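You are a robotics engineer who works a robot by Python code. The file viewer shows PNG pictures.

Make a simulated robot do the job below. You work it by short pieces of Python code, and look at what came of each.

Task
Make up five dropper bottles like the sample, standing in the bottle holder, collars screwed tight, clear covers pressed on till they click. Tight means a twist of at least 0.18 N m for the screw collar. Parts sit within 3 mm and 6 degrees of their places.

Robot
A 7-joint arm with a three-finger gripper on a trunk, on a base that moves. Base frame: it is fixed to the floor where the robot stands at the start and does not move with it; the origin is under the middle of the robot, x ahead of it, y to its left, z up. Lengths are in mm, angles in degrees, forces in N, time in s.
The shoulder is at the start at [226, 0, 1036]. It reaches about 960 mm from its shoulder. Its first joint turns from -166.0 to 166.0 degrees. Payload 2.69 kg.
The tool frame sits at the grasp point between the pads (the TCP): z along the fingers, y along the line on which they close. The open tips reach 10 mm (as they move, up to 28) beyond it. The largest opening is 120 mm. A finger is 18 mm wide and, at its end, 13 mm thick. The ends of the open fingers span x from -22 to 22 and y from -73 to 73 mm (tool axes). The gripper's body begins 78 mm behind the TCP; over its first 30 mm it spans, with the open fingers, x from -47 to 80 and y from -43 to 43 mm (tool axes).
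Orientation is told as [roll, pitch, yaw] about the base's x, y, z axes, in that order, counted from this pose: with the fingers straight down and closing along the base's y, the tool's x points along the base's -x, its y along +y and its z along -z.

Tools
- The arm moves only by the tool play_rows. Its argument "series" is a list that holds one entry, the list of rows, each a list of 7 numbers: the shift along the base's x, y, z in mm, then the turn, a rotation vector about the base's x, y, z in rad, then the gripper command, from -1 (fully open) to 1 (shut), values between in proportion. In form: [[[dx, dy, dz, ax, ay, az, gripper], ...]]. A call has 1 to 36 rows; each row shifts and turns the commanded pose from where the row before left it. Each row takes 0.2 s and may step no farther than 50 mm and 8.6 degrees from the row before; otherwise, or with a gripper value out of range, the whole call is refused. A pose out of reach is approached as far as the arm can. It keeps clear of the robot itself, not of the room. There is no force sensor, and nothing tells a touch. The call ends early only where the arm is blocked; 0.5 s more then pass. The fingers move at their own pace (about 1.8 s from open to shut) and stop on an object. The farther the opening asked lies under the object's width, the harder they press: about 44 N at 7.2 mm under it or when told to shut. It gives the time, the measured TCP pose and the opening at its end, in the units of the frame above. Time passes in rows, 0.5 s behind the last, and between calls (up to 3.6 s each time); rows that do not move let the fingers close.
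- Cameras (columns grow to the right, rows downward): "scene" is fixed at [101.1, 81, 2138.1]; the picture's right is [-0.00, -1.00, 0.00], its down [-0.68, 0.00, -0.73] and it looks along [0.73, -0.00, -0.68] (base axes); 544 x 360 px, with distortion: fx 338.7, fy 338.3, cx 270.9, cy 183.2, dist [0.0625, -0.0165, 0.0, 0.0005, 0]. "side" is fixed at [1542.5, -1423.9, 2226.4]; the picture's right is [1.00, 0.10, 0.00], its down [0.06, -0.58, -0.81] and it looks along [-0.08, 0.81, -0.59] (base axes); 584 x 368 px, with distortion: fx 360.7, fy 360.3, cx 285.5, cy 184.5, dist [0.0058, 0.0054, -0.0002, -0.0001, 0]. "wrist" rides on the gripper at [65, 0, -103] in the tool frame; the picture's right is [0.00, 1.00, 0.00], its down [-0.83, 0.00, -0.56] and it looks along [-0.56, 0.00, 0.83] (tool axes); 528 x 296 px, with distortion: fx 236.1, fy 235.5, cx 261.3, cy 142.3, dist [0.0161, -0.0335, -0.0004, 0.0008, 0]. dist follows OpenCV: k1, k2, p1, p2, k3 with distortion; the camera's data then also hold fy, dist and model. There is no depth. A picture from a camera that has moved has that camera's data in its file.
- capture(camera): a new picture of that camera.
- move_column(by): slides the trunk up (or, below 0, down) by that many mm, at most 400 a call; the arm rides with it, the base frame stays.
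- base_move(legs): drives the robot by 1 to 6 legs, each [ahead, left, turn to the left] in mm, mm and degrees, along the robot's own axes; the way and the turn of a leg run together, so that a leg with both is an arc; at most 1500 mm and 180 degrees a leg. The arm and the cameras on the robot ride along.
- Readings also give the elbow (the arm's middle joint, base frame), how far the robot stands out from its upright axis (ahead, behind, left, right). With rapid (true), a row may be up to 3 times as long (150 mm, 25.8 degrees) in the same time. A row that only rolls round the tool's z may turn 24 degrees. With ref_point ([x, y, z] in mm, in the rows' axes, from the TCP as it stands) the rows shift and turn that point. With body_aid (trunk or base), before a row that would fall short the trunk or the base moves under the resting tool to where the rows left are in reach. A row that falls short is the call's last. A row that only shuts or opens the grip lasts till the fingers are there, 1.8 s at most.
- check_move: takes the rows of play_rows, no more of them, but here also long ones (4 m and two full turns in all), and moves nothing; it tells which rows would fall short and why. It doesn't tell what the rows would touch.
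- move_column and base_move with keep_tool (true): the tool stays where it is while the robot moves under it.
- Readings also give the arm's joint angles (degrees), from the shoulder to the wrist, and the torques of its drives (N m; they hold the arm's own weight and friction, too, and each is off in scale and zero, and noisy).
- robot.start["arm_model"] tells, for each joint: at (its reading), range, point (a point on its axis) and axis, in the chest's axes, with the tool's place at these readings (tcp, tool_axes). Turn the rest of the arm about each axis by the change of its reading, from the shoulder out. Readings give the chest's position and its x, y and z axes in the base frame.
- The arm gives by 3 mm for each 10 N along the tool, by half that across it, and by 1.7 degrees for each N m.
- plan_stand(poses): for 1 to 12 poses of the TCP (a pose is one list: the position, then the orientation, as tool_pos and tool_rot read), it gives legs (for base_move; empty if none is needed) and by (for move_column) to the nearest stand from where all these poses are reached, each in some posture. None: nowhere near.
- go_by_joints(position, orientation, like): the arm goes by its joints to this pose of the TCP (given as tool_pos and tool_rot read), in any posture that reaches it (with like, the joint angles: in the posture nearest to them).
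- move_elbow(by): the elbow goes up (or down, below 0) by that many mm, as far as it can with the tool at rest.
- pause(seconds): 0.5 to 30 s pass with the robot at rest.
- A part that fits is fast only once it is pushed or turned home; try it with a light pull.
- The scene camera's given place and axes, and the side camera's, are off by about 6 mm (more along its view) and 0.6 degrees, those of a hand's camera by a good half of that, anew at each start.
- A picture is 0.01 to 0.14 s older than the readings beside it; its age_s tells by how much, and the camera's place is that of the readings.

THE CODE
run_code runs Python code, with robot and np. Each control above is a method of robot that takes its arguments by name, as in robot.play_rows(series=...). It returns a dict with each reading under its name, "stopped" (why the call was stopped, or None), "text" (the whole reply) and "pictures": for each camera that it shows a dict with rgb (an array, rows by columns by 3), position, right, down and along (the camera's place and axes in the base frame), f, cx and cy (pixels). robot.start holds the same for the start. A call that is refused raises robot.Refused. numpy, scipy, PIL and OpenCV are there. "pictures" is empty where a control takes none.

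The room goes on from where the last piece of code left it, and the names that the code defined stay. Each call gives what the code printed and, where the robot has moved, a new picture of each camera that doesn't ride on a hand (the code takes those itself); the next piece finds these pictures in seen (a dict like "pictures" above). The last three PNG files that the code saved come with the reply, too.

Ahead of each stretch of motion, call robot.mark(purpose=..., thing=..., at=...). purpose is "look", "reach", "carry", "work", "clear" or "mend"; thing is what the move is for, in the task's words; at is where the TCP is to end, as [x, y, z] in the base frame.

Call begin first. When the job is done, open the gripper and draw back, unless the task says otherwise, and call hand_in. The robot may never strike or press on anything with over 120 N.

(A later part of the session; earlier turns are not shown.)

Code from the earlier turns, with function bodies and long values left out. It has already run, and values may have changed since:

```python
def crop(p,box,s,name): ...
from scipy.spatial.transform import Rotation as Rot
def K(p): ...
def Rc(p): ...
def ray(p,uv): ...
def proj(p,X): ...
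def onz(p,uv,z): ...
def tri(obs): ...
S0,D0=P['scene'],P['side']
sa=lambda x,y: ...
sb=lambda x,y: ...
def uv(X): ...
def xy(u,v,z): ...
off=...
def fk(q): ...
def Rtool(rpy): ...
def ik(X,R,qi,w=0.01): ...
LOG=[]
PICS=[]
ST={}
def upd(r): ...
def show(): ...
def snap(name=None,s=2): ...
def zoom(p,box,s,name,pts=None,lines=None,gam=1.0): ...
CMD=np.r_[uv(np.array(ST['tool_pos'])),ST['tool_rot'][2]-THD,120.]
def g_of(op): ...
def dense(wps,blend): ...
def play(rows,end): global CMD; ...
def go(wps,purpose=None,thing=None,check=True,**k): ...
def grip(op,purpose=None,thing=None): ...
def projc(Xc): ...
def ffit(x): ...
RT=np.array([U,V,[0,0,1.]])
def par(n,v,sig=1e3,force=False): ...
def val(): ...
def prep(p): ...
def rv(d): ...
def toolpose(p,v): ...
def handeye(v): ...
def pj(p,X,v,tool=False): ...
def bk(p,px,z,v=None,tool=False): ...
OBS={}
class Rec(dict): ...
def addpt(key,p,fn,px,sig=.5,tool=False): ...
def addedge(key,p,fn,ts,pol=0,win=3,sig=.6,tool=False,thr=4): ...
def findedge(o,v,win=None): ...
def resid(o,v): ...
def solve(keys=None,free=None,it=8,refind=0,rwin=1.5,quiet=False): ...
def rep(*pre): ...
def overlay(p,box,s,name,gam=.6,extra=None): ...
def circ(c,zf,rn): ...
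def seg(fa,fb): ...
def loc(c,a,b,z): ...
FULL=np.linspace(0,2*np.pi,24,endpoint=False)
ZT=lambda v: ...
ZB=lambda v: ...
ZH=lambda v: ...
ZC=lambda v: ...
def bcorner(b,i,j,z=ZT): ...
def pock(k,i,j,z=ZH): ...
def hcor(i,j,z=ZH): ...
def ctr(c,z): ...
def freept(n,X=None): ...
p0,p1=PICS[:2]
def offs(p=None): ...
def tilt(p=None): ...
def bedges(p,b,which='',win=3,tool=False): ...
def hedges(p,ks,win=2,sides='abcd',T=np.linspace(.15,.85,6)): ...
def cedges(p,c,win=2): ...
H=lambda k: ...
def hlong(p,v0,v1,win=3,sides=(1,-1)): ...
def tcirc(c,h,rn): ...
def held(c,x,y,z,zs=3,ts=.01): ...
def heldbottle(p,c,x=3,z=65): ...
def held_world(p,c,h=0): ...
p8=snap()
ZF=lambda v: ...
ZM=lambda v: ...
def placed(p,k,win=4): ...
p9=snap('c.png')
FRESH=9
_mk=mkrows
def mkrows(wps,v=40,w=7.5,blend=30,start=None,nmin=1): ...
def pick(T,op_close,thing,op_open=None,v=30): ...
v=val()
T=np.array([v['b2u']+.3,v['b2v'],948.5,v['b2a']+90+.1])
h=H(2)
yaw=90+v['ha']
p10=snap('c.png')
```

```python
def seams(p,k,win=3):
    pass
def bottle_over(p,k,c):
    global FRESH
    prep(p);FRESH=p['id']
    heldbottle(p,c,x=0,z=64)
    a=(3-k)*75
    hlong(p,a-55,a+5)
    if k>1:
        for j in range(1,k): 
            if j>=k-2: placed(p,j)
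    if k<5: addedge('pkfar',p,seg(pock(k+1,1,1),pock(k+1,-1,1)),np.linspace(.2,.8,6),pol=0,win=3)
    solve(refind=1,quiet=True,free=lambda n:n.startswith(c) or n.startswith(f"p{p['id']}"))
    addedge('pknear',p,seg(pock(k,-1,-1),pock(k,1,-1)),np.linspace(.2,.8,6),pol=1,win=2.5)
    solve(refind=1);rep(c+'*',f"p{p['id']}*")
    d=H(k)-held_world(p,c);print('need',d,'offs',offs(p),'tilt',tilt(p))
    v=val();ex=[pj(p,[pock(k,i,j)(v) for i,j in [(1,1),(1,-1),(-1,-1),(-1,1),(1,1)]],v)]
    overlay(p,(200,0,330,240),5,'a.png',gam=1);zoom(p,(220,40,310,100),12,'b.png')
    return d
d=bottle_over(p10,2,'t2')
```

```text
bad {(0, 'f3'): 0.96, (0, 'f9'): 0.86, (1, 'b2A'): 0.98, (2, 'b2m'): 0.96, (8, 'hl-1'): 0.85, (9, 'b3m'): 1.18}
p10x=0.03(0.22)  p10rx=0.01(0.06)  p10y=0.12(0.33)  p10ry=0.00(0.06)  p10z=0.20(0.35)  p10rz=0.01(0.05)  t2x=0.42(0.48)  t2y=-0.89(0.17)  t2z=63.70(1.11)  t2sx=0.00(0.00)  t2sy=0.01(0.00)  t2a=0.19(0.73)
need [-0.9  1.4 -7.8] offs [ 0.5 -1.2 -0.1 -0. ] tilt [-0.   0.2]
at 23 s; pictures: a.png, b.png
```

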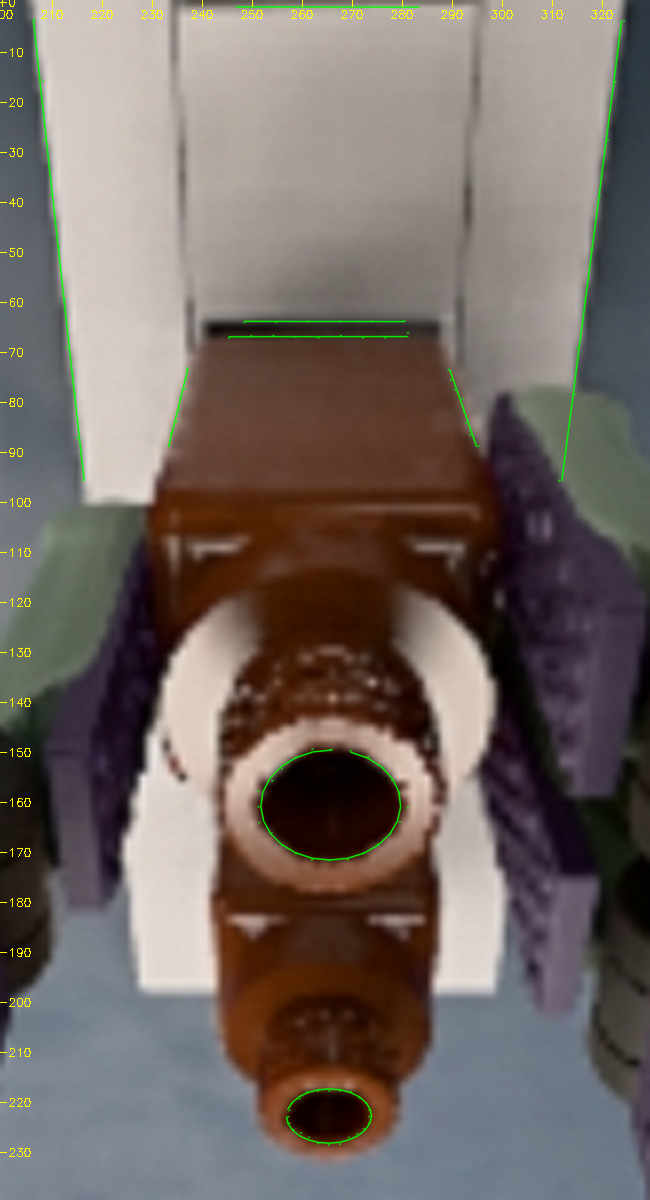

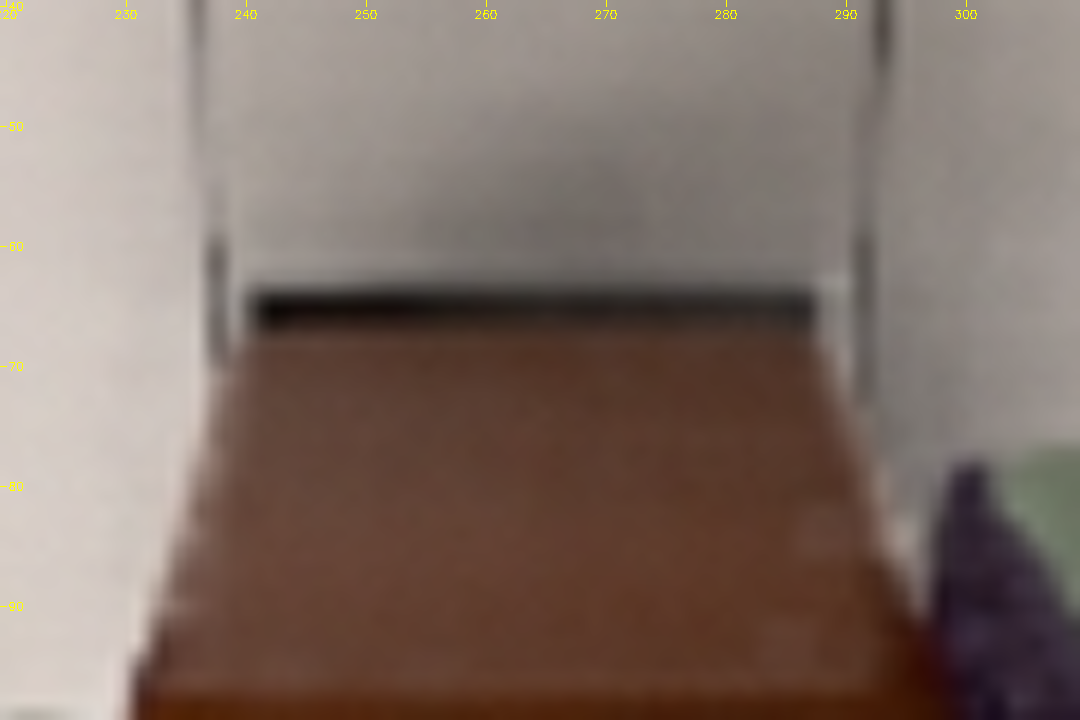

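```python
def dz(): return ST['tool_pos'][2]-CMD[2]
def seat_bottle(d,p,c,thing):
    o=offs(p);m=np.array([.6,-.4,-.3])
    du,dv=d[:2]+.4*(o[:2]-m[:2]); zrim=CMD[2]+d[2]+(o[2]-m[2]); v=val()
    go([(CMD[0]+du,CMD[1]+dv,zrim+3.5),(CMD[0]+du,CMD[1]+dv,zrim-7)],'carry',thing,blend=1.5,v=7)
    if dz()>3: print('caught on the rim?');return False
    go([(CMD[0],CMD[1],zrim-(v['hH']-v['hf'])-1.5)],v=10)
    grip(52,'clear',thing);return True
ok=seat_bottle(d,p10,'t2','second bottle')
p11=snap('a.png');prep(p11)
if ok:
    v=val()
    r=go([(CMD[0],CMD[1],1026,CMD[3]),(v['b3u'],v['b3v'],1028,v['b3a']+90,60)],'reach','third bottle',blend=15,v=48)
    p12=snap('c.png')
```

```text
t 23.8 stop None pos [751.  280.  966.3] uv [799.2 -60.8 966.3] rot [0.1, 0.2, 114.5] open 36.1 
  q [-104.4, 102.5, 62.9, 136.4, 61.3, 98.5, 53.6] tq [-0.85, 9.77, -6.1, -5.69, 0.5, 0.08, 0.12] elbow [ 496.9  128.6 1130.1]
  cmd [796.8 -59.9 964.4  89.5  26. ] meas-cmd [ 2.4 -0.9  1.9] 0.15 rows 4
t 24.7 stop None pos [750.2 280.2 952.3] uv [798.5 -60.3 952.3] rot [-0.1, 0.0, 114.3] open 36.1 
  q [-104.6, 101.6, 64.7, 137.8, 63.3, 97.5, 53.2] tq [-0.97, 9.61, -5.31, -4.49, -0.17, 0.16, 0.09] elbow [ 496.5  127.4 1126.4]
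  cmd [796.8 -59.9 950.7  89.5  26. ] meas-cmd [ 1.7 -0.4  1.6] -0.05 rows 3
t 25.6 stop None pos [749.9 280.8 952.2] uv [798.5 -59.6 952.2] rot [-0.1, 0.0, 114.3] open 51.8 
  q [-104.6, 101.5, 64.8, 137.9, 63.4, 97.5, 53.2] tq [-1.2, 10.27, -6.47, -4.4, -0.14, -0.01, 0.03] elbow [ 495.4  130.  1124.5]
  cmd [796.8 -59.9 950.7  89.5  52. ] meas-cmd [1.7 0.2 1.5] -0.05 rows 1
pic 11 [ 776.9  221.6 1053.6]
t 28.6 stop None pos [1061.1   39.4 1027. ] uv [ 979.8 -409.3 1027. ] rot [0.1, -0.1, 106.0] open 59.8 
  q [-30.1, 112.9, 74.6, 99.6, 64.4, 100.3, 24.2] tq [-1.81, 13.5, -8.24, -4.1, -0.07, -0.08, 0.02] elbow [ 854.5  -78.7 1186.2]
  cmd [ 979.2 -408.8 1028.    81.1   60. ] meas-cmd [ 0.5 -0.5 -1. ] 0.15 rows 12
pic 12 [1079.4  -23.2 1128.5]
at 29 s; pictures: scene, side, a.png, c.png
```

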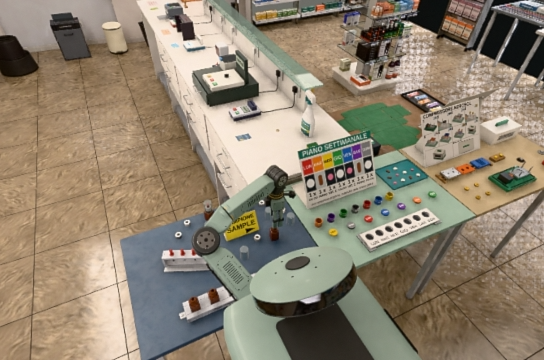

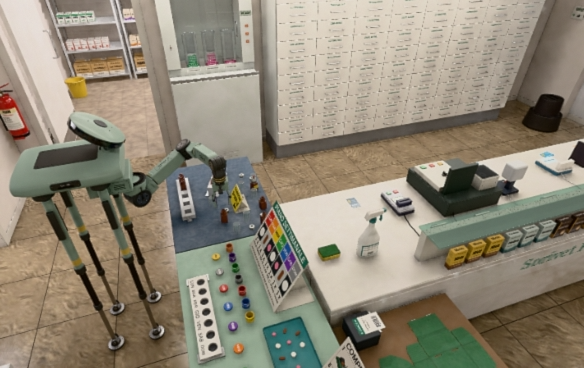

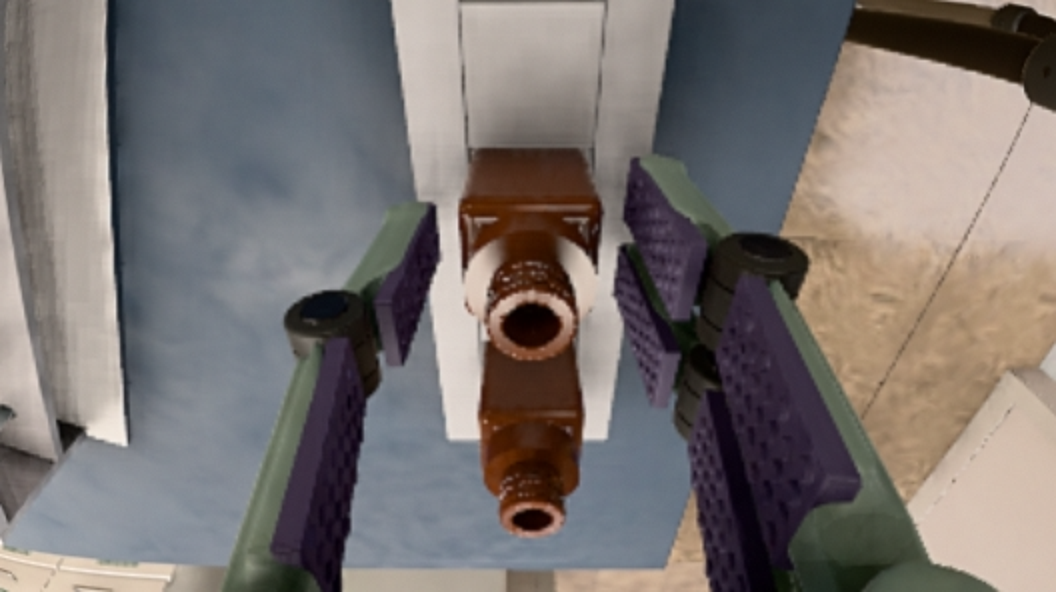

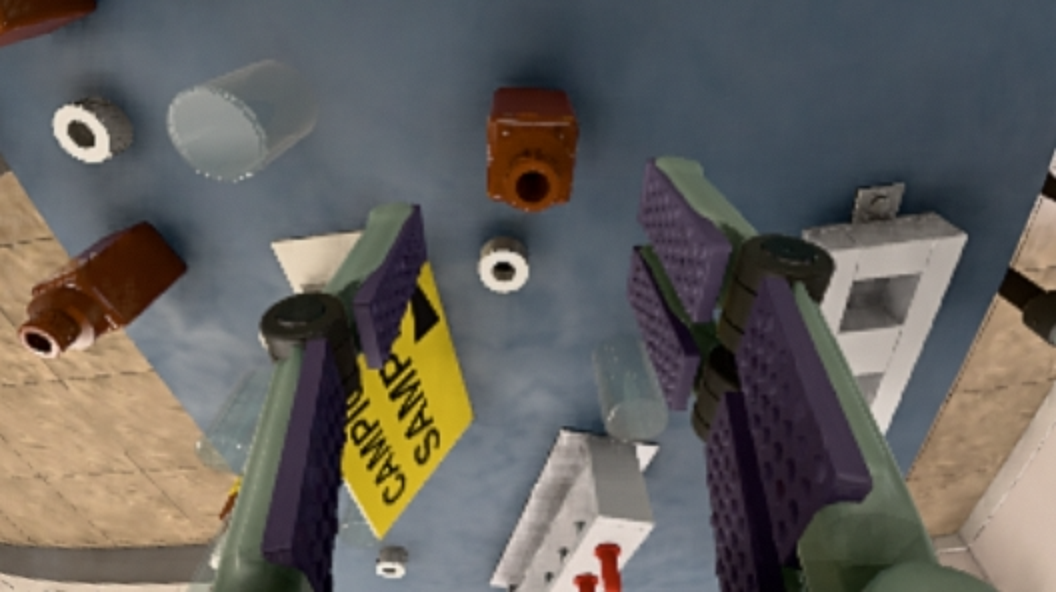

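```python
FRESH=11
placed(p11,1);placed(p11,2);hlong(p11,25,85);addedge('pkfar',p11,seg(pock(3,1,1),pock(3,-1,1)),np.linspace(.2,.8,6),pol=0,win=3)
addedge('hend',p11,seg(hcor(1,1),hcor(-1,1)),np.r_[np.linspace(.03,.12,3),np.linspace(.88,.97,3)],win=4)
addpt('b4m',p12,ctr('b4',ZB),(19.5,170.5),1);addpt('c4m',p12,ctr('c4',ZC),(41,67),1.5);addpt('c3m',p12,ctr('c3',ZC),(251.5,135),1);addpt('c1m',p12,ctr('c1',ZC),(195,284.5),1)
addpt('s3',p12,freept('s3'),(135.5,121),1)
bedges(p12,'b3','-v',5);hedges(p12,[5],4)
solve(refind=1,quiet=True)
cedges(p12,'c3');cedges(p12,'c4');bedges(p12,'b4','-u -v',4);bedges(p9,'b3','',2)
solve(refind=2);rep('rx','ry','rz','tx','ty','tz','zt','h*','b3*','b4*','b5*','c*','m*','bw','bH','p12*')
overlay(p12,(0,0,330,200),4,'a.png',gam=.8)
print(offs(),tilt())
```

```text
bad {(0, 'f3'): 0.96, (0, 'f9'): 0.86, (1, 'f7'): 0.81, (1, 'b2A'): 1.04, (2, 'b2m'): 0.96, (8, 'hl-1'): 0.89, (9, 'b3m'): 1.75}
rx=0.04(0.05)  ry=-0.11(0.06)  rz=0.14(0.05)  tx=-1.56(0.46)  ty=-2.27(0.16)  tz=7.02(0.92)  zt=882.62(0.95)  bH=80.01(0.33)  bw=17.37(0.12)  cH=15.77(0.46)  cro=13.96(0.08)  cri=6.03(0.08)  b3u=978.58(0.39)  b3v=-408.19(0.46)  b3a=-10.50(1.65)  b4u=1211.99(0.93)  b4v=-369.09(0.67)  b4a=10.03(1.61)  b5u=1180.23(1.66)  b5v=-506.53(0.88)  b5a=6.75(3.04)  c1u=1170.60(2.47)  c1v=-16.30(4.08)  c2u=1230.00(0.00)  c2v=-64.00(0.00)  c3u=1004.06(0.43)  c3v=-334.83(0.48)  c4u=1190.47(0.84)  c4v=-442.15(0.66)  c5u=1105.85(1.09)  c5v=-516.73(0.77)  hu=797.68(0.21)  hv=-135.98(0.44)  ha=-0.44(0.06)  hp=75.09(0.12)  hs=18.64(0.06)  hH=24.69(0.53)  hl=190.47(0.36)  hw=35.99(0.11)  hf=5.61(0.46)  m1u=798.07(0.24)  m1v=14.18(0.63)  m2u=798.69(0.23)  m2v=-60.37(0.55)  p12x=0.01(0.36)  p12rx=0.04(0.05)  p12y=-0.04(0.30)  p12ry=0.06(0.05)  p12z=0.39(0.33)  p12rz=-0.02(0.05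)
[ 0.4 -0.9 -0.9  0.1] [-0.1  0.2]
at 29 s; pictures: a.png
```

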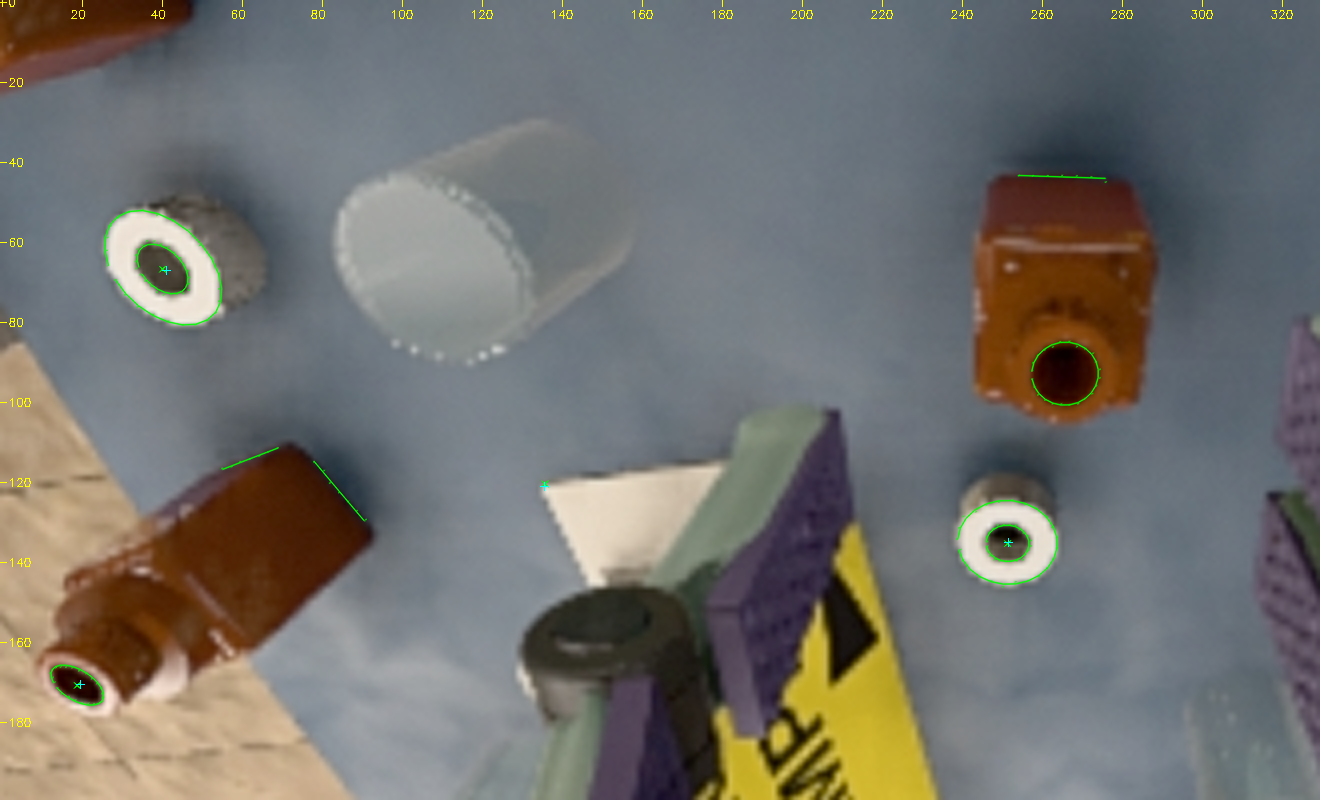

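```python
del OBS[(9,'b3m')]
v=val();T=np.array([v['b3u']-.7,v['b3v']+.4,948.5,v['b3a']+90-.1])
pick(T,26,'third bottle',50)
h=H(3);yaw=90+v['ha']
r=go([(CMD[0],CMD[1],1020,CMD[3]),(h[0]-1,h[1]-50,1005,yaw),(h[0]-1,h[1]+.5,992,yaw),(h[0]-1,h[1]+.5,979,yaw)],'carry','third bottle',blend=[35,20,8],v=45)
p13=snap('c.png')
d=bottle_over(p13,3,'t3')
```

```text
t 30.9 stop None pos [1060.2   42.3  947.4] uv [ 980.2 -406.3  947.4] rot [0.0, -0.2, 104.4] open 36.0 
  q [-31.3, 107.2, 80.7, 106.5, 70.9, 93.8, 23.6] tq [-1.17, 13.95, -8.85, -3.77, -0.15, 0.03, 0.02] elbow [ 866.6  -67.4 1148.7]
  cmd [ 977.9 -407.8  948.5   79.4   26. ] meas-cmd [ 2.3  1.5 -1.1] 0.2 rows 7
t 33.5 stop None pos [783.  211.8 978.1] uv [ 799.6 -136.2  978.1] rot [-0.1, 0.0, 114.1] open 36.0 
  q [-91.7, 102.5, 57.3, 140.0, 56.5, 100.0, 36.1] tq [-1.08, 10.17, -6.02, -5.6, -0.16, -0.02, -0.01] elbow [ 573.8  137.1 1128. ]
  cmd [ 796.7 -135.5  979.    89.6   26. ] meas-cmd [ 3.  -0.7 -0.9] -0.26 rows 11
pic 13 [ 810.9  151.6 1081.9]
bad {(0, 'f3'): 0.96, (0, 'f9'): 0.84, (1, 'f7'): 0.82, (1, 'b2A'): 1.05, (2, 'b2m'): 0.96, (8, 'hl-1'): 0.89}
p13x=-0.13(0.20)  p13rx=0.02(0.05)  p13y=0.13(0.27)  p13ry=-0.02(0.06)  p13z=0.24(0.29)  p13rz=0.06(0.05)  t3x=0.59(0.44)  t3y=-0.73(0.17)  t3z=63.57(1.02)  t3sx=0.00(0.00)  t3sy=0.01(0.00)  t3a=-0.87(0.72)
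need [-2.9  1.9 -8.3] offs [ 3.1 -1.7  0.1 -0.3] tilt [-0.  -0.1]
at 34 s; pictures: scene, side, c.png, a.png, b.png
```

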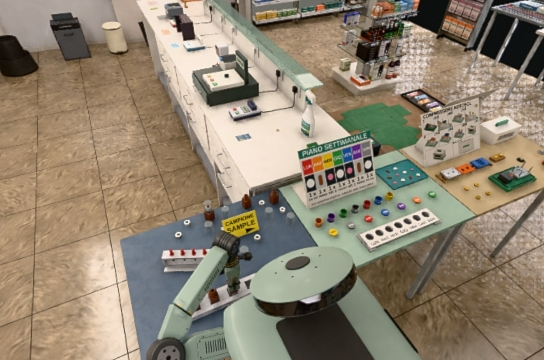

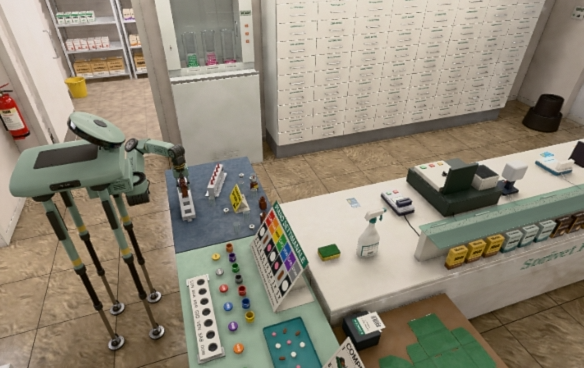

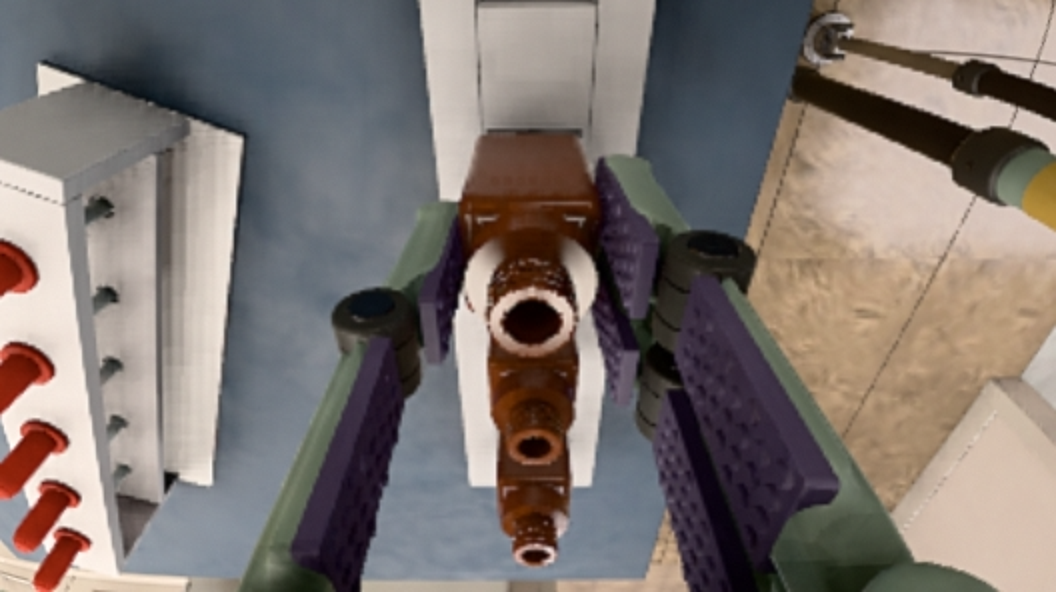

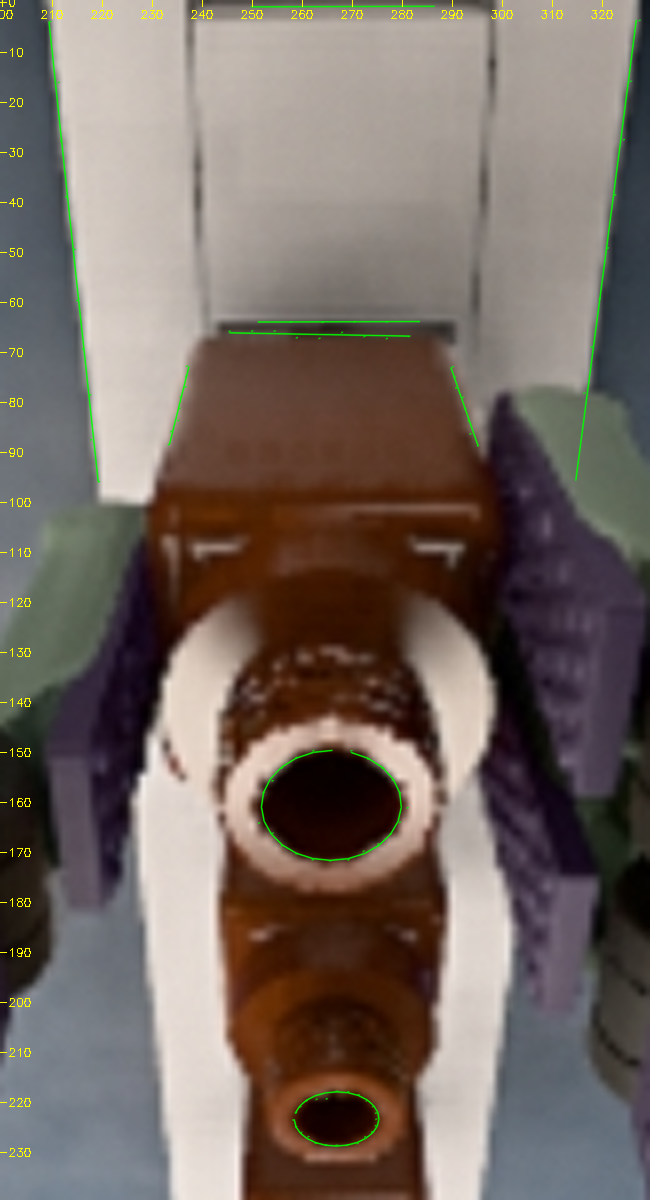

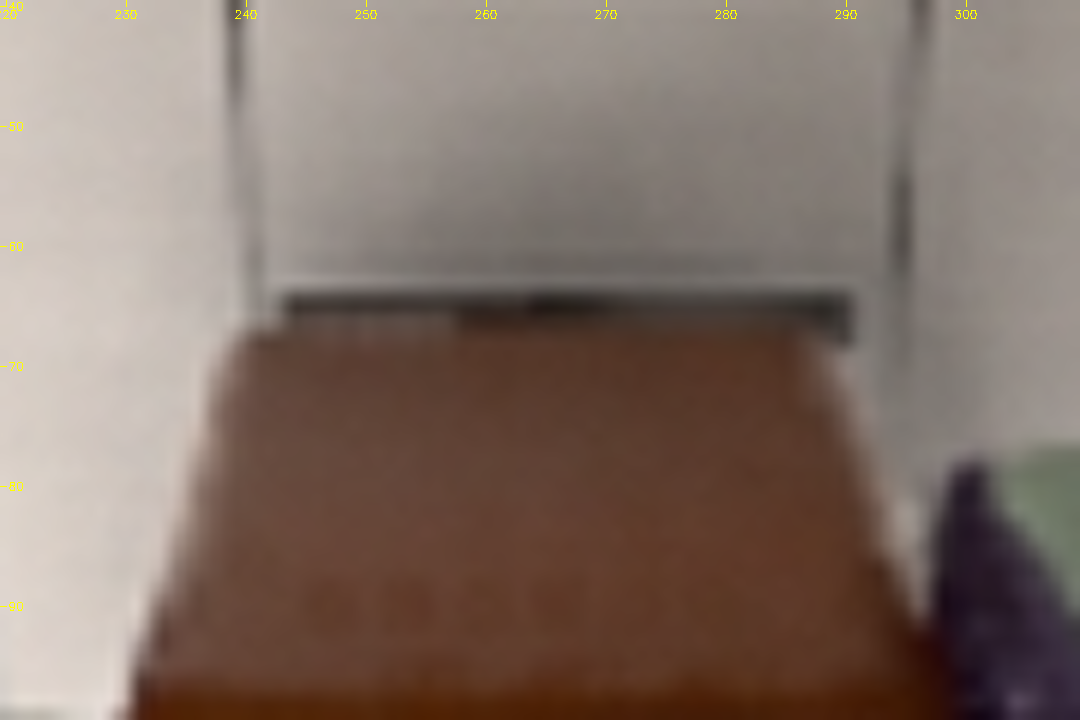

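```python
def fkw(st,ch,ang):
    p,R,_=fk(np.array(st['joint angles']));Rz=Rot.from_euler('z',ang,degrees=True).as_matrix()
    return RT@(ch+Rz@p)
CH=np.mean([s['chest position'] for s in LOG[1:]],0);ANG=np.mean([np.degrees(np.arctan2(s['chest axes'][0][1],s['chest axes'][0][0])) if s['chest axes'][0][1]>0 else np.degrees(np.arctan2(s['chest axes'][1][0],s['chest axes'][0][0])) for s in LOG[1:]]);print(CH,ANG)
for s in LOG[2:]:
    m=uv(np.array(s['tool_pos']));c=s['cmd'];f=fkw(s,CH,ANG)
    pp=[p for p in PICS if p['st']['time']==s['time'] and 'Rt' in p]
    print(s['time'],'cmd',c[:4],'m-c',m-c[:3],'fk-c',f-c[:3],'chest',uv(np.array(s['chest position'])-CH),s['robot x, y, heading'],round(np.degrees(np.arctan2(s['chest axes'][0][1],s['chest axes'][0][0])),2),'BA-c',offs(pp[0])[:3] if pp else '')
```

```text
[ 505.9   -5.7 1036.2] 25.2128307849893
4.2 cmd [ 789. -405. 1040.   33.] m-c [-1.2 -0.8 -0.4] fk-c [-0.4 -1.1 -0. ] chest [ 0.7 -0.3 -0.2] [390.1, -58.2, 25.4] 25.21 BA-c [-1.5 -1.3 -0.6]
5.8 cmd [ 789.3 -407.4  948.9   32.9] m-c [ 1.2 -1.5  0.5] fk-c [ 0.9 -1.1  0.4] chest [ 0.6 -0.2 -0.1] [390.1, -58.2, 25.4] 25.21 BA-c [ 1.1 -1.4  0.1]
6.8 cmd [ 789.3 -407.4  948.9   32.9] m-c [ 1.1 -1.5  0.5] fk-c [ 1.  -1.1  0.5] chest [ 0.6 -0.2 -0.1] [390.1, -58.1, 25.4] 25.21 BA-c [ 1.1 -1.4 -0.1]
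9.9 cmd [797.4  11.  992.   89.4] m-c [0.7 1.3 0.6] fk-c [0.9 0.7 0.5] chest [ 0.6 -0.2 -0.3] [390.1, -58.2, 25.4] 25.21 BA-c [ 0.5  0.8 -0.1]
11.0 cmd [798.1  15.  977.   89.7] m-c [0.6 0.2 1.4] fk-c [ 2.5 -0.6  1.7] chest [ 0.6 -0.2 -0.3] [390.1, -58.2, 25.4] 25.21 BA-c [ 2.  -0.2  1.1]
12.3 cmd [796.7  15.2 966.   89.7] m-c [ 1.5 -1.  -0.8] fk-c [ 1.6 -0.4 -0.8] chest [ 0.6 -0.2 -0.3] [390.1, -58.2, 25.4] 25.21 BA-c [ 1.  -0.9 -0.9]
13.3 cmd [797.   16.  949.5  89.7] m-c [ 0.4 -0.   4.2] fk-c [ 1.8 -0.6  4.6] chest [ 0.2 -0.4  0. ] [390.1, -58.2, 25.4] 25.21 BA-c [ 0.7 -0.2  4.8]
14.1 cmd [797.   16.  949.5  89.7] m-c [-0.6 -0.2  0.3] fk-c [ 0.1 -0.1  1.1] chest [ 0.6 -0.2 -0.4] [390.1, -58.2, 25.4] 25.21 BA-c [-0.2  0.2  0.5]
17.4 cmd [ 859.8 -496.  1028.    92. ] m-c [ 0.4 -0.5 -1.8] fk-c [ 0.8 -0.2 -1.2] chest [ 0.6 -0.1 -0.1] [390.1, -58.1, 25.4] 25.21 BA-c [-0.2  0.  -1.7]
19.6 cmd [ 860.9 -495.3  948.5   92.1] m-c [ 3.1  1.2 -1.9] fk-c [ 2.7  1.  -0.8] chest [ 0.6 -0.2 -0.1] [390.1, -58.1, 25.4] 25.21 BA-c 
22.7 cmd [797.8 -61.  979.   89.5] m-c [ 0.8 -1.9 -0.6] fk-c [ 1.  -0.9 -1.1] chest [-0.7  0.2  0.8] [390.1, -58.2, 25.4] 25.21 BA-c [ 0.6 -1.3 -0. ]
23.8 cmd [796.8 -59.9 964.4  89.5] m-c [ 2.4 -0.9  1.9] fk-c [ 2.9 -0.3  0.6] chest [-0.9  0.   0.8] [390.1, -58.2, 25.4] 25.21 BA-c 
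24.7 cmd [796.8 -59.9 950.7  89.5] m-c [ 1.7 -0.4  1.6] fk-c [ 2.2 -0.5  0.5] chest [-1.   0.1  0.9] [390.1, -58.1, 25.4] 25.21 BA-c 
25.6 cmd [796.8 -59.9 950.7  89.5] m-c [1.7 0.2 1.5] fk-c [ 1.9 -0.7 -0.4] chest [-0.7  0.2  0.7] [390.1, -58.2, 25.4] 25.21 BA-c [ 1.6 -0.1  0.4]
28.6 cmd [ 979.2 -408.8 1028.    81.1] m-c [ 0.5 -0.5 -1. ] fk-c [ 1.6 -0.6 -0.1] chest [-0.6  0.3 -1.4] [390.1, -58.1, 25.4] 25.21 BA-c [ 0.4 -0.9 -0.9]
30.9 cmd [ 977.9 -407.8  948.5   79.4] m-c [ 2.3  1.5 -1.1] fk-c [ 2.7  0.5 -1.3] chest [-0.6  0.2 -1.4] [390.1, -58.1, 25.4] 25.21 BA-c 
33.5 cmd [ 796.7 -135.5  979.    89.6] m-c [ 3.  -0.7 -0.9] fk-c [ 4.5 -2.1 -0.2] chest [-0.3  0.7  0.6] [390.1, -58.2, 25.4] 25.21 BA-c [ 3.1 -1.7  0.1]
at 34 s; pictures: none, as the robot has not moved
```

```python
def quick_bottle(p,k,c):
    global FRESH
    prep(p);FRESH=p['id'];a=(3-k)*75;hlong(p,a-50,a+0)
    for j in range(max(1,k-2),k): placed(p,j)
    keys=[q for q in OBS if q[0]==p['id']]
    solve(keys,free=lambda n:n.startswith(f"p{p['id']}"),refind=1)
    d=H(k)-held_world(p,c);print('need',d,'offs',offs(p),'tilt',tilt(p));return d
r=go([(CMD[0]+d[0]+.3,CMD[1]+d[1]-.3,CMD[2]+d[2]+3,CMD[3]+.2)],'carry','third bottle',v=5)
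p14=snap();d=quick_bottle(p14,3,'t3');zoom(p14,(220,40,310,100),12,'b.png')
```

```text
t 34.4 stop None pos [780.4 211.5 973.3] uv [ 797.1 -135.3  973.3] rot [-0.1, 0.1, 114.8] open 36.0 
  q [-93.8, 103.4, 58.0, 141.0, 56.5, 98.3, 37.0] tq [-1.43, 9.76, -5.83, -6.06, -0.2, -0.04, 0.08] elbow [ 560.3  131.1 1138.2]
  cmd [ 794.1 -133.9  973.7   89.8   26. ] meas-cmd [ 3.  -1.5 -0.4] 0.24 rows 3
pic 14 [ 805.3  152.8 1075.2]
bad {}
need [ 1.2 -0.6 -2.7] offs [ 1.8 -1.1 -0.2  0.1] tilt [-0.1  0.2]
at 34 s; pictures: scene, side, b.png
```

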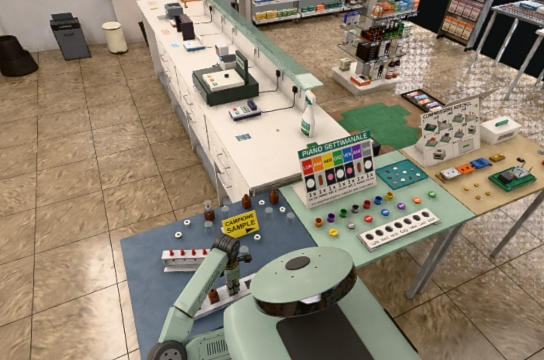

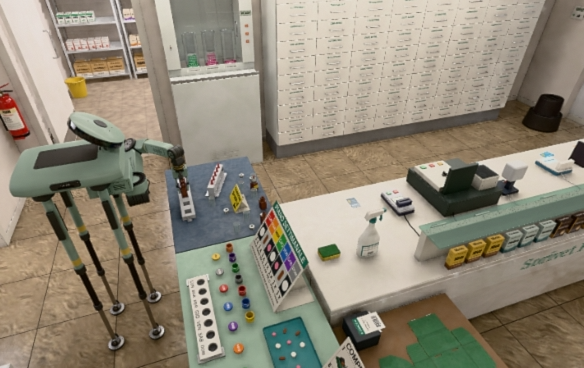

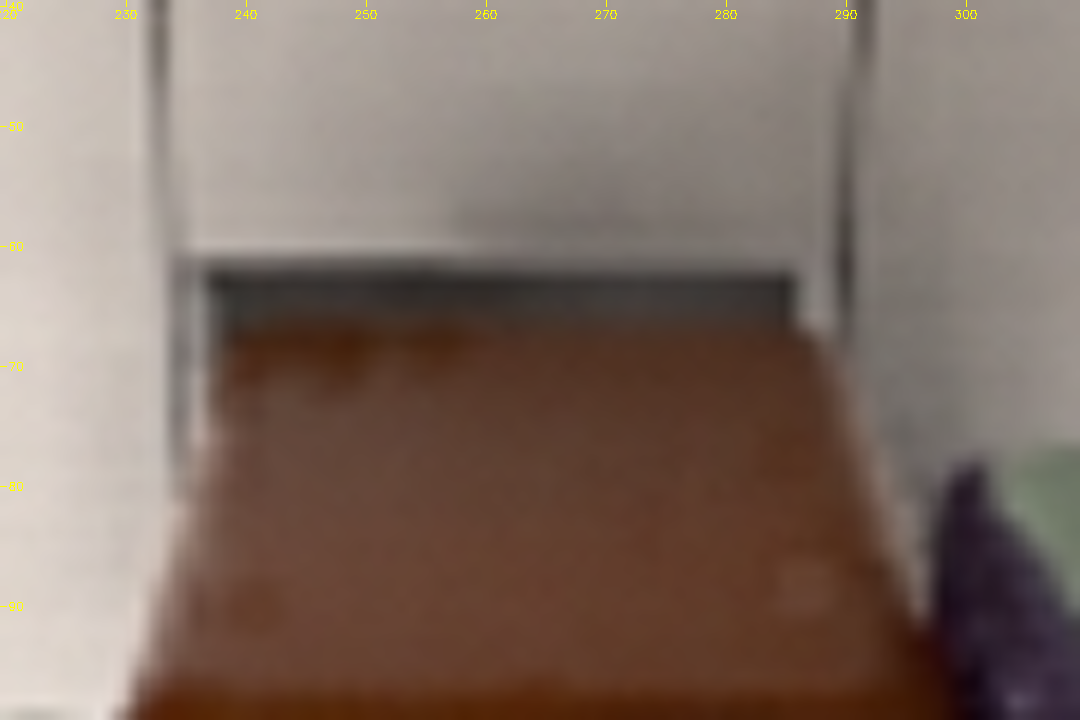

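```python
def seat2(du,dv,gap,thing):
    zrim=CMD[2]-gap;v=val()
    go([(CMD[0]+du,CMD[1]+dv,zrim+min(gap-.5,2.5)),(CMD[0]+du,CMD[1]+dv,zrim-7)],'carry',thing,blend=1,v=6)
    if dz()>3.3: print('caught on the rim?');return False
    go([(CMD[0],CMD[1],zrim-(v['hH']-v['hf'])-1.5)],v=10)
    grip(52,'clear',thing);return True
ok=seat2(.9,-.8,2.7,'third bottle')
p15=snap('a.png');prep(p15)
v=val()
for yw in (v['b4a'],v['b4a']+90):
    rows,e=mkrows([(CMD[0],CMD[1],1030,CMD[3]),(v['b4u'],v['b4v'],1022,yw,60),(v['b4u'],v['b4v'],948,yw,60)],blend=15,v=48);print(robot.check_move(series=[rows])['text'])
for yw in (v['b5a'],v['b5a']+90,v['b5a']+180):
    rows,e=mkrows([(CMD[0],CMD[1],1030,CMD[3]),(v['b5u'],v['b5v'],1022,yw,60),(v['b5u'],v['b5v'],948,yw,60)],blend=15,v=48);print(robot.check_move(series=[rows])['text'])
```

```text
t 35.4 stop None pos [780.1 210.7 963.3] uv [ 796.5 -135.9  963.3] rot [-0.1, 0.1, 114.8] open 36.0 
  q [-93.7, 102.9, 59.5, 141.8, 57.8, 97.5, 36.7] tq [-1.81, 9.41, -5.7, -5.11, -0.09, -0.05, 0.03] elbow [ 562.5  131.2 1134. ]
  cmd [ 795.  -134.7  964.    89.8   26. ] meas-cmd [ 1.5 -1.3 -0.7] 0.24 rows 4
t 36.3 stop None pos [781.3 210.5 951.9] uv [ 797.5 -136.6  951.9] rot [-0.1, 0.1, 114.8] open 36.0 
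  q [-93.5, 102.2, 61.4, 142.8, 59.8, 96.5, 36.4] tq [-0.55, 9.55, -4.59, -4.46, 0.06, -0.08, -0.04] elbow [ 564.9  132.3 1127. ]
  cmd [ 795.  -134.7  950.3   89.8   26. ] meas-cmd [ 2.5 -2.   1.6] 0.24 rows 3
t 37.1 stop None pos [782.  211.3 950.8] uv [ 798.5 -136.2  950.8] rot [-0.1, 0.1, 114.8] open 52.1 
  q [-93.5, 102.2, 61.6, 142.9, 59.9, 96.5, 36.3] tq [-1.09, 9.12, -5.86, -5.27, -0.13, -0.02, 0.06] elbow [ 564.9  132.3 1127. ]
  cmd [ 795.  -134.7  950.3   89.8   52. ] meas-cmd [ 3.5 -1.5  0.5] 0.24 rows 1
pic 15 [ 808.   153.3 1052.1]
every row is in reach
every row is in reach
every row is in reach
every row is in reach
every row is in reach
at 37 s; pictures: scene, side, a.png
```

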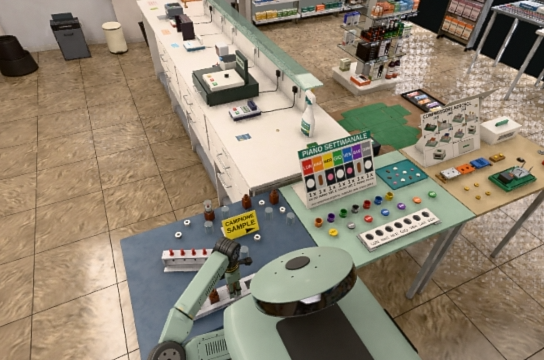

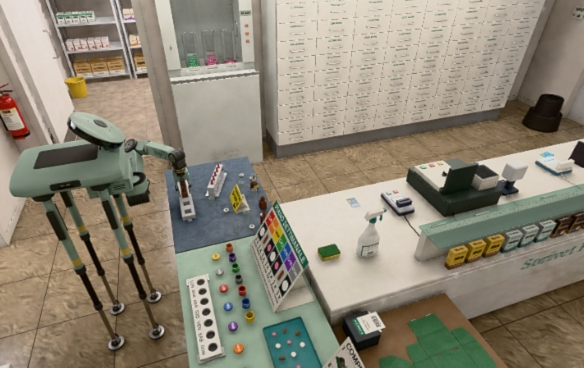

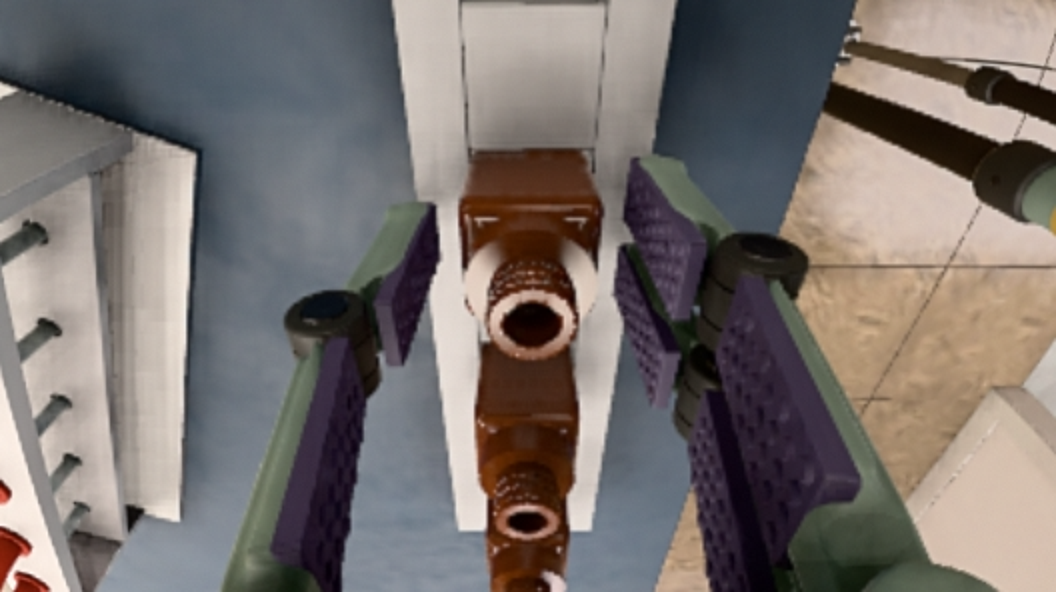

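```python
FRESH=15
placed(p15,3);placed(p15,2);hlong(p15,-50,10)
r=go([(CMD[0],CMD[1],1035,CMD[3]),(1100,-320,1040,97,60),(v['b4u'],v['b4v'],1020,v['b4a']+90,60)],'reach','fourth bottle',blend=[20,40],v=48)
p16=snap('c.png')
zoom(p16,(200,130,330,296),7,'a.png',gam=.8)
```

```text
t 40.4 stop None pos [1255.3  173.1 1019.9] uv [1212.1 -369.4 1019.9] rot [0.1, 0.1, 124.7] open 60.1 
  q [-5.0, 109.8, 92.6, 35.2, 76.1, 104.6, 48.9] tq [-0.85, 23.5, -4.59, -3.05, -0.08, 0.01, -0.02] elbow [ 898.7 -218.7 1155.1]
  cmd [1211.8 -368.9 1020.   100.    60. ] meas-cmd [ 0.3 -0.5 -0.1] -0.15 rows 14
pic 16 [1292.3  119.9 1123. ]
at 40 s; pictures: scene, side, c.png, a.png
```

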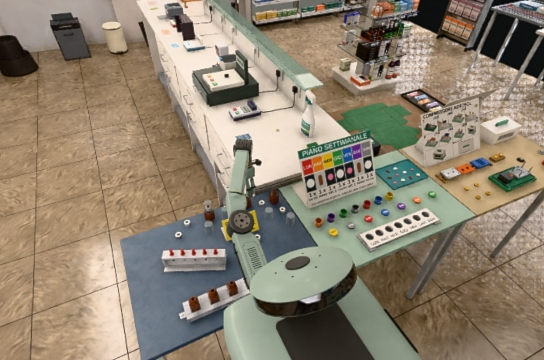

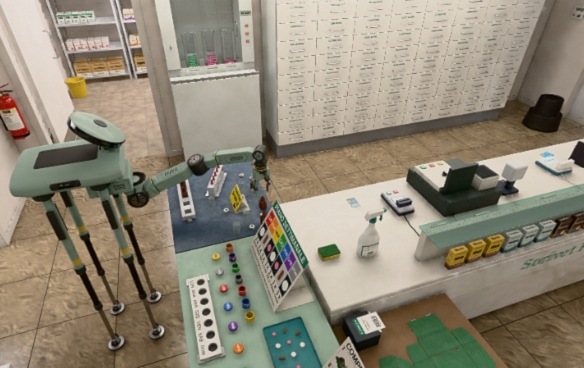

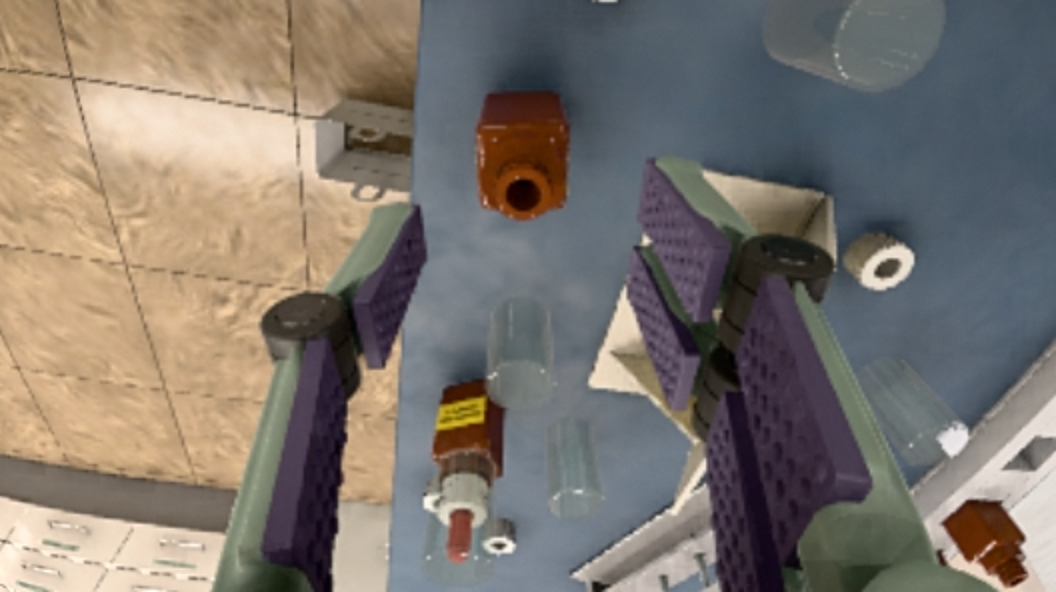

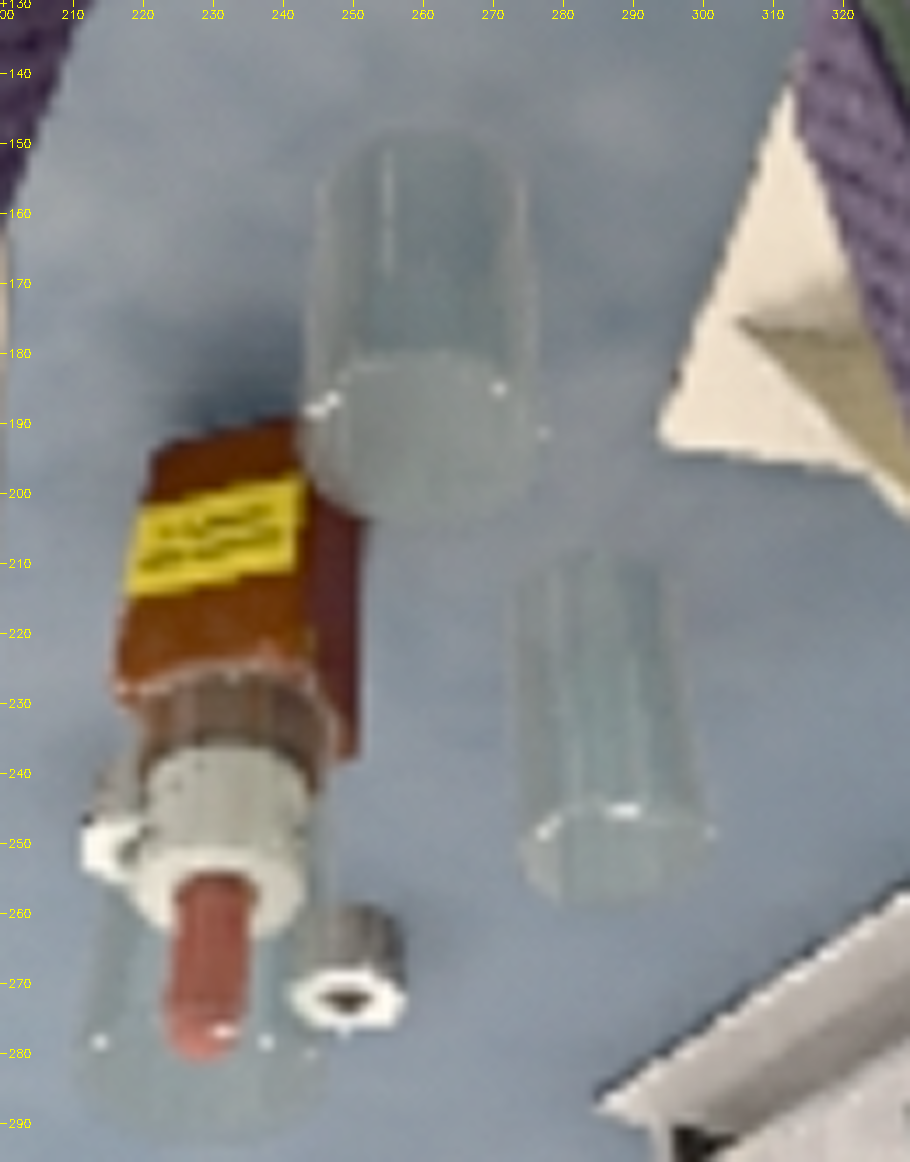

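```python
prep(p16)
bedges(p16,'b4','-v',4);addpt('c3m',p16,ctr('c3',ZC),(443,133),1.5);addpt('c1m',p16,ctr('c1',ZC),(249.3,272.3),.7);addpt('c2m',p16,ctr('c2',ZC),(219.5,251),1.5)
solve(refind=1,quiet=True);cedges(p16,'c3');cedges(p16,'c1')
par('kH',60,10);par('kr',17.5,3)
ZK=lambda v:v['zt']+v['kH']
for n,(a,b) in {'k1':(941,-245),'k2':(1137,-149),'k3':(1197,-249),'k4':(1100,-436),'k5':(1025,-513)}.items(): par(n+'u',a);par(n+'v',b)
for p,k,px in [(p16,'k3',(259.8,192.3)),(p16,'k2',(287.7,251.7)),(p12,'k4',(107.8,66.5)),(p9,'k5',(47,48)),(p1,'k5',(74.3,191.3)),(p1,'k1',(299.6,232.5)),(p12,'k1',(318,210)),(p0,'k5',(253.3,242)),(p16,'k4',(444,19)),(p0,'k3',(370,285.5))]:
    addpt(k+'m',p,ctr(k,ZK),px,1.5)
solve(quiet=True);rep('k*')
def kedges(p,k,win=2.5,ts=FULL): addedge(k+'top',p,circ(k,ZK,'kr'),ts,pol=0,win=win,thr=1.5)
for p,k in [(p16,'k3'),(p12,'k4'),(p9,'k5'),(p1,'k1'),(p16,'k2')]: kedges(p,k)
FRESH=0
solve(refind=1);FRESH=16;rep('rx','ry','rz','tx','ty','tz','zt','k*','b4*','c*','m*','p16*')
v=val()
A=bk(p16,(221,193),v['zt']);B=bk(p16,(243,189),v['zt']);print(A,B,np.linalg.norm(A-B))
e=(B-A)/np.linalg.norm(B-A);n=np.array([e[1],-e[0],0]);n*=np.sign(n[1]);SC=A+e*17.4+n*17.4;print('sample',SC)
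ex=[]
for z,r_ in [(55,17.5),(66,14),(83,14),(83,6),(110,5),(116,17.5)]:
    t=np.linspace(0,6.3,40);ex.append(pj(p16,np.c_[SC[0]+r_*np.cos(t),SC[1]+r_*np.sin(t),np.full(40,v['zt']+z)],v))
overlay(p16,(200,140,310,296),7,'a.png',gam=.8,extra=ex)
print(offs(),tilt())
```

```text
kH=55.34(1.04)  kr=17.50(0.00)  k1u=940.14(1.48)  k1v=-245.63(2.04)  k2u=1138.57(2.21)  k2v=-150.47(3.78)  k3u=1193.37(1.61)  k3v=-252.13(2.08)  k4u=1098.69(0.94)  k4v=-436.77(0.88)  k5u=1023.74(1.50)  k5v=-515.91(0.98)
bad {(0, 'f3'): 0.99, (0, 'f9'): 0.83, (1, 'f7'): 0.84, (1, 'b2A'): 1.14, (1, 'b5A'): 0.84, (2, 'b2m'): 0.97, (8, 'hl-1'): 0.95, (12, 'k4m'): 1.25, (1, 'k1m'): 0.81, (16, 'k4m'): 0.91, (9, 'k5top'): 0.84}
rx=0.04(0.05)  ry=-0.17(0.05)  rz=0.17(0.05)  tx=-1.78(0.42)  ty=-2.40(0.14)  tz=7.34(0.87)  zt=881.96(0.87)  cH=15.56(0.39)  cro=14.00(0.07)  cri=6.10(0.07)  b4u=1212.97(0.46)  b4v=-368.32(0.53)  b4a=10.83(1.23)  c1u=1171.03(0.64)  c1v=-14.64(1.12)  c2u=1227.43(2.46)  c2v=-71.34(4.29)  c3u=1004.65(0.31)  c3v=-334.19(0.40)  c4u=1191.61(0.57)  c4v=-441.57(0.57)  c5u=1106.62(0.99)  c5v=-516.29(0.71)  m1u=798.09(0.21)  m1v=14.57(0.58)  m2u=798.80(0.19)  m2v=-60.08(0.49)  m3u=798.17(0.22)  m3v=-136.08(0.50)  p16x=-0.64(0.45)  p16rx=0.03(0.05)  p16y=-0.43(0.35)  p16ry=0.05(0.05)  p16z=0.07(0.40)  p16rz=0.01(0.05)  kH=55.65(0.73)  kr=18.37(0.10)  k1u=940.15(0.76)  k1v=-244.49(0.83)  k2u=1138.66(0.64)  k2v=-151.03(1.31)  k3u=1194.03(0.51)  k3v=-251.43(0.90)  k4u=1099.04(0.59)  k4v=-436.79(0.52)  k5u=1023.75(0.73)  k5v=-515.96(0.52)
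[1236.6 -185.7  882. ] [1207.6 -198.6  882. ] 31.739684293402604
sample [1213.7 -176.8  882. ]
[-0.5 -1.4  0.3 -0.2] [-0.2 -0.1]
at 40 s; pictures: a.png
```

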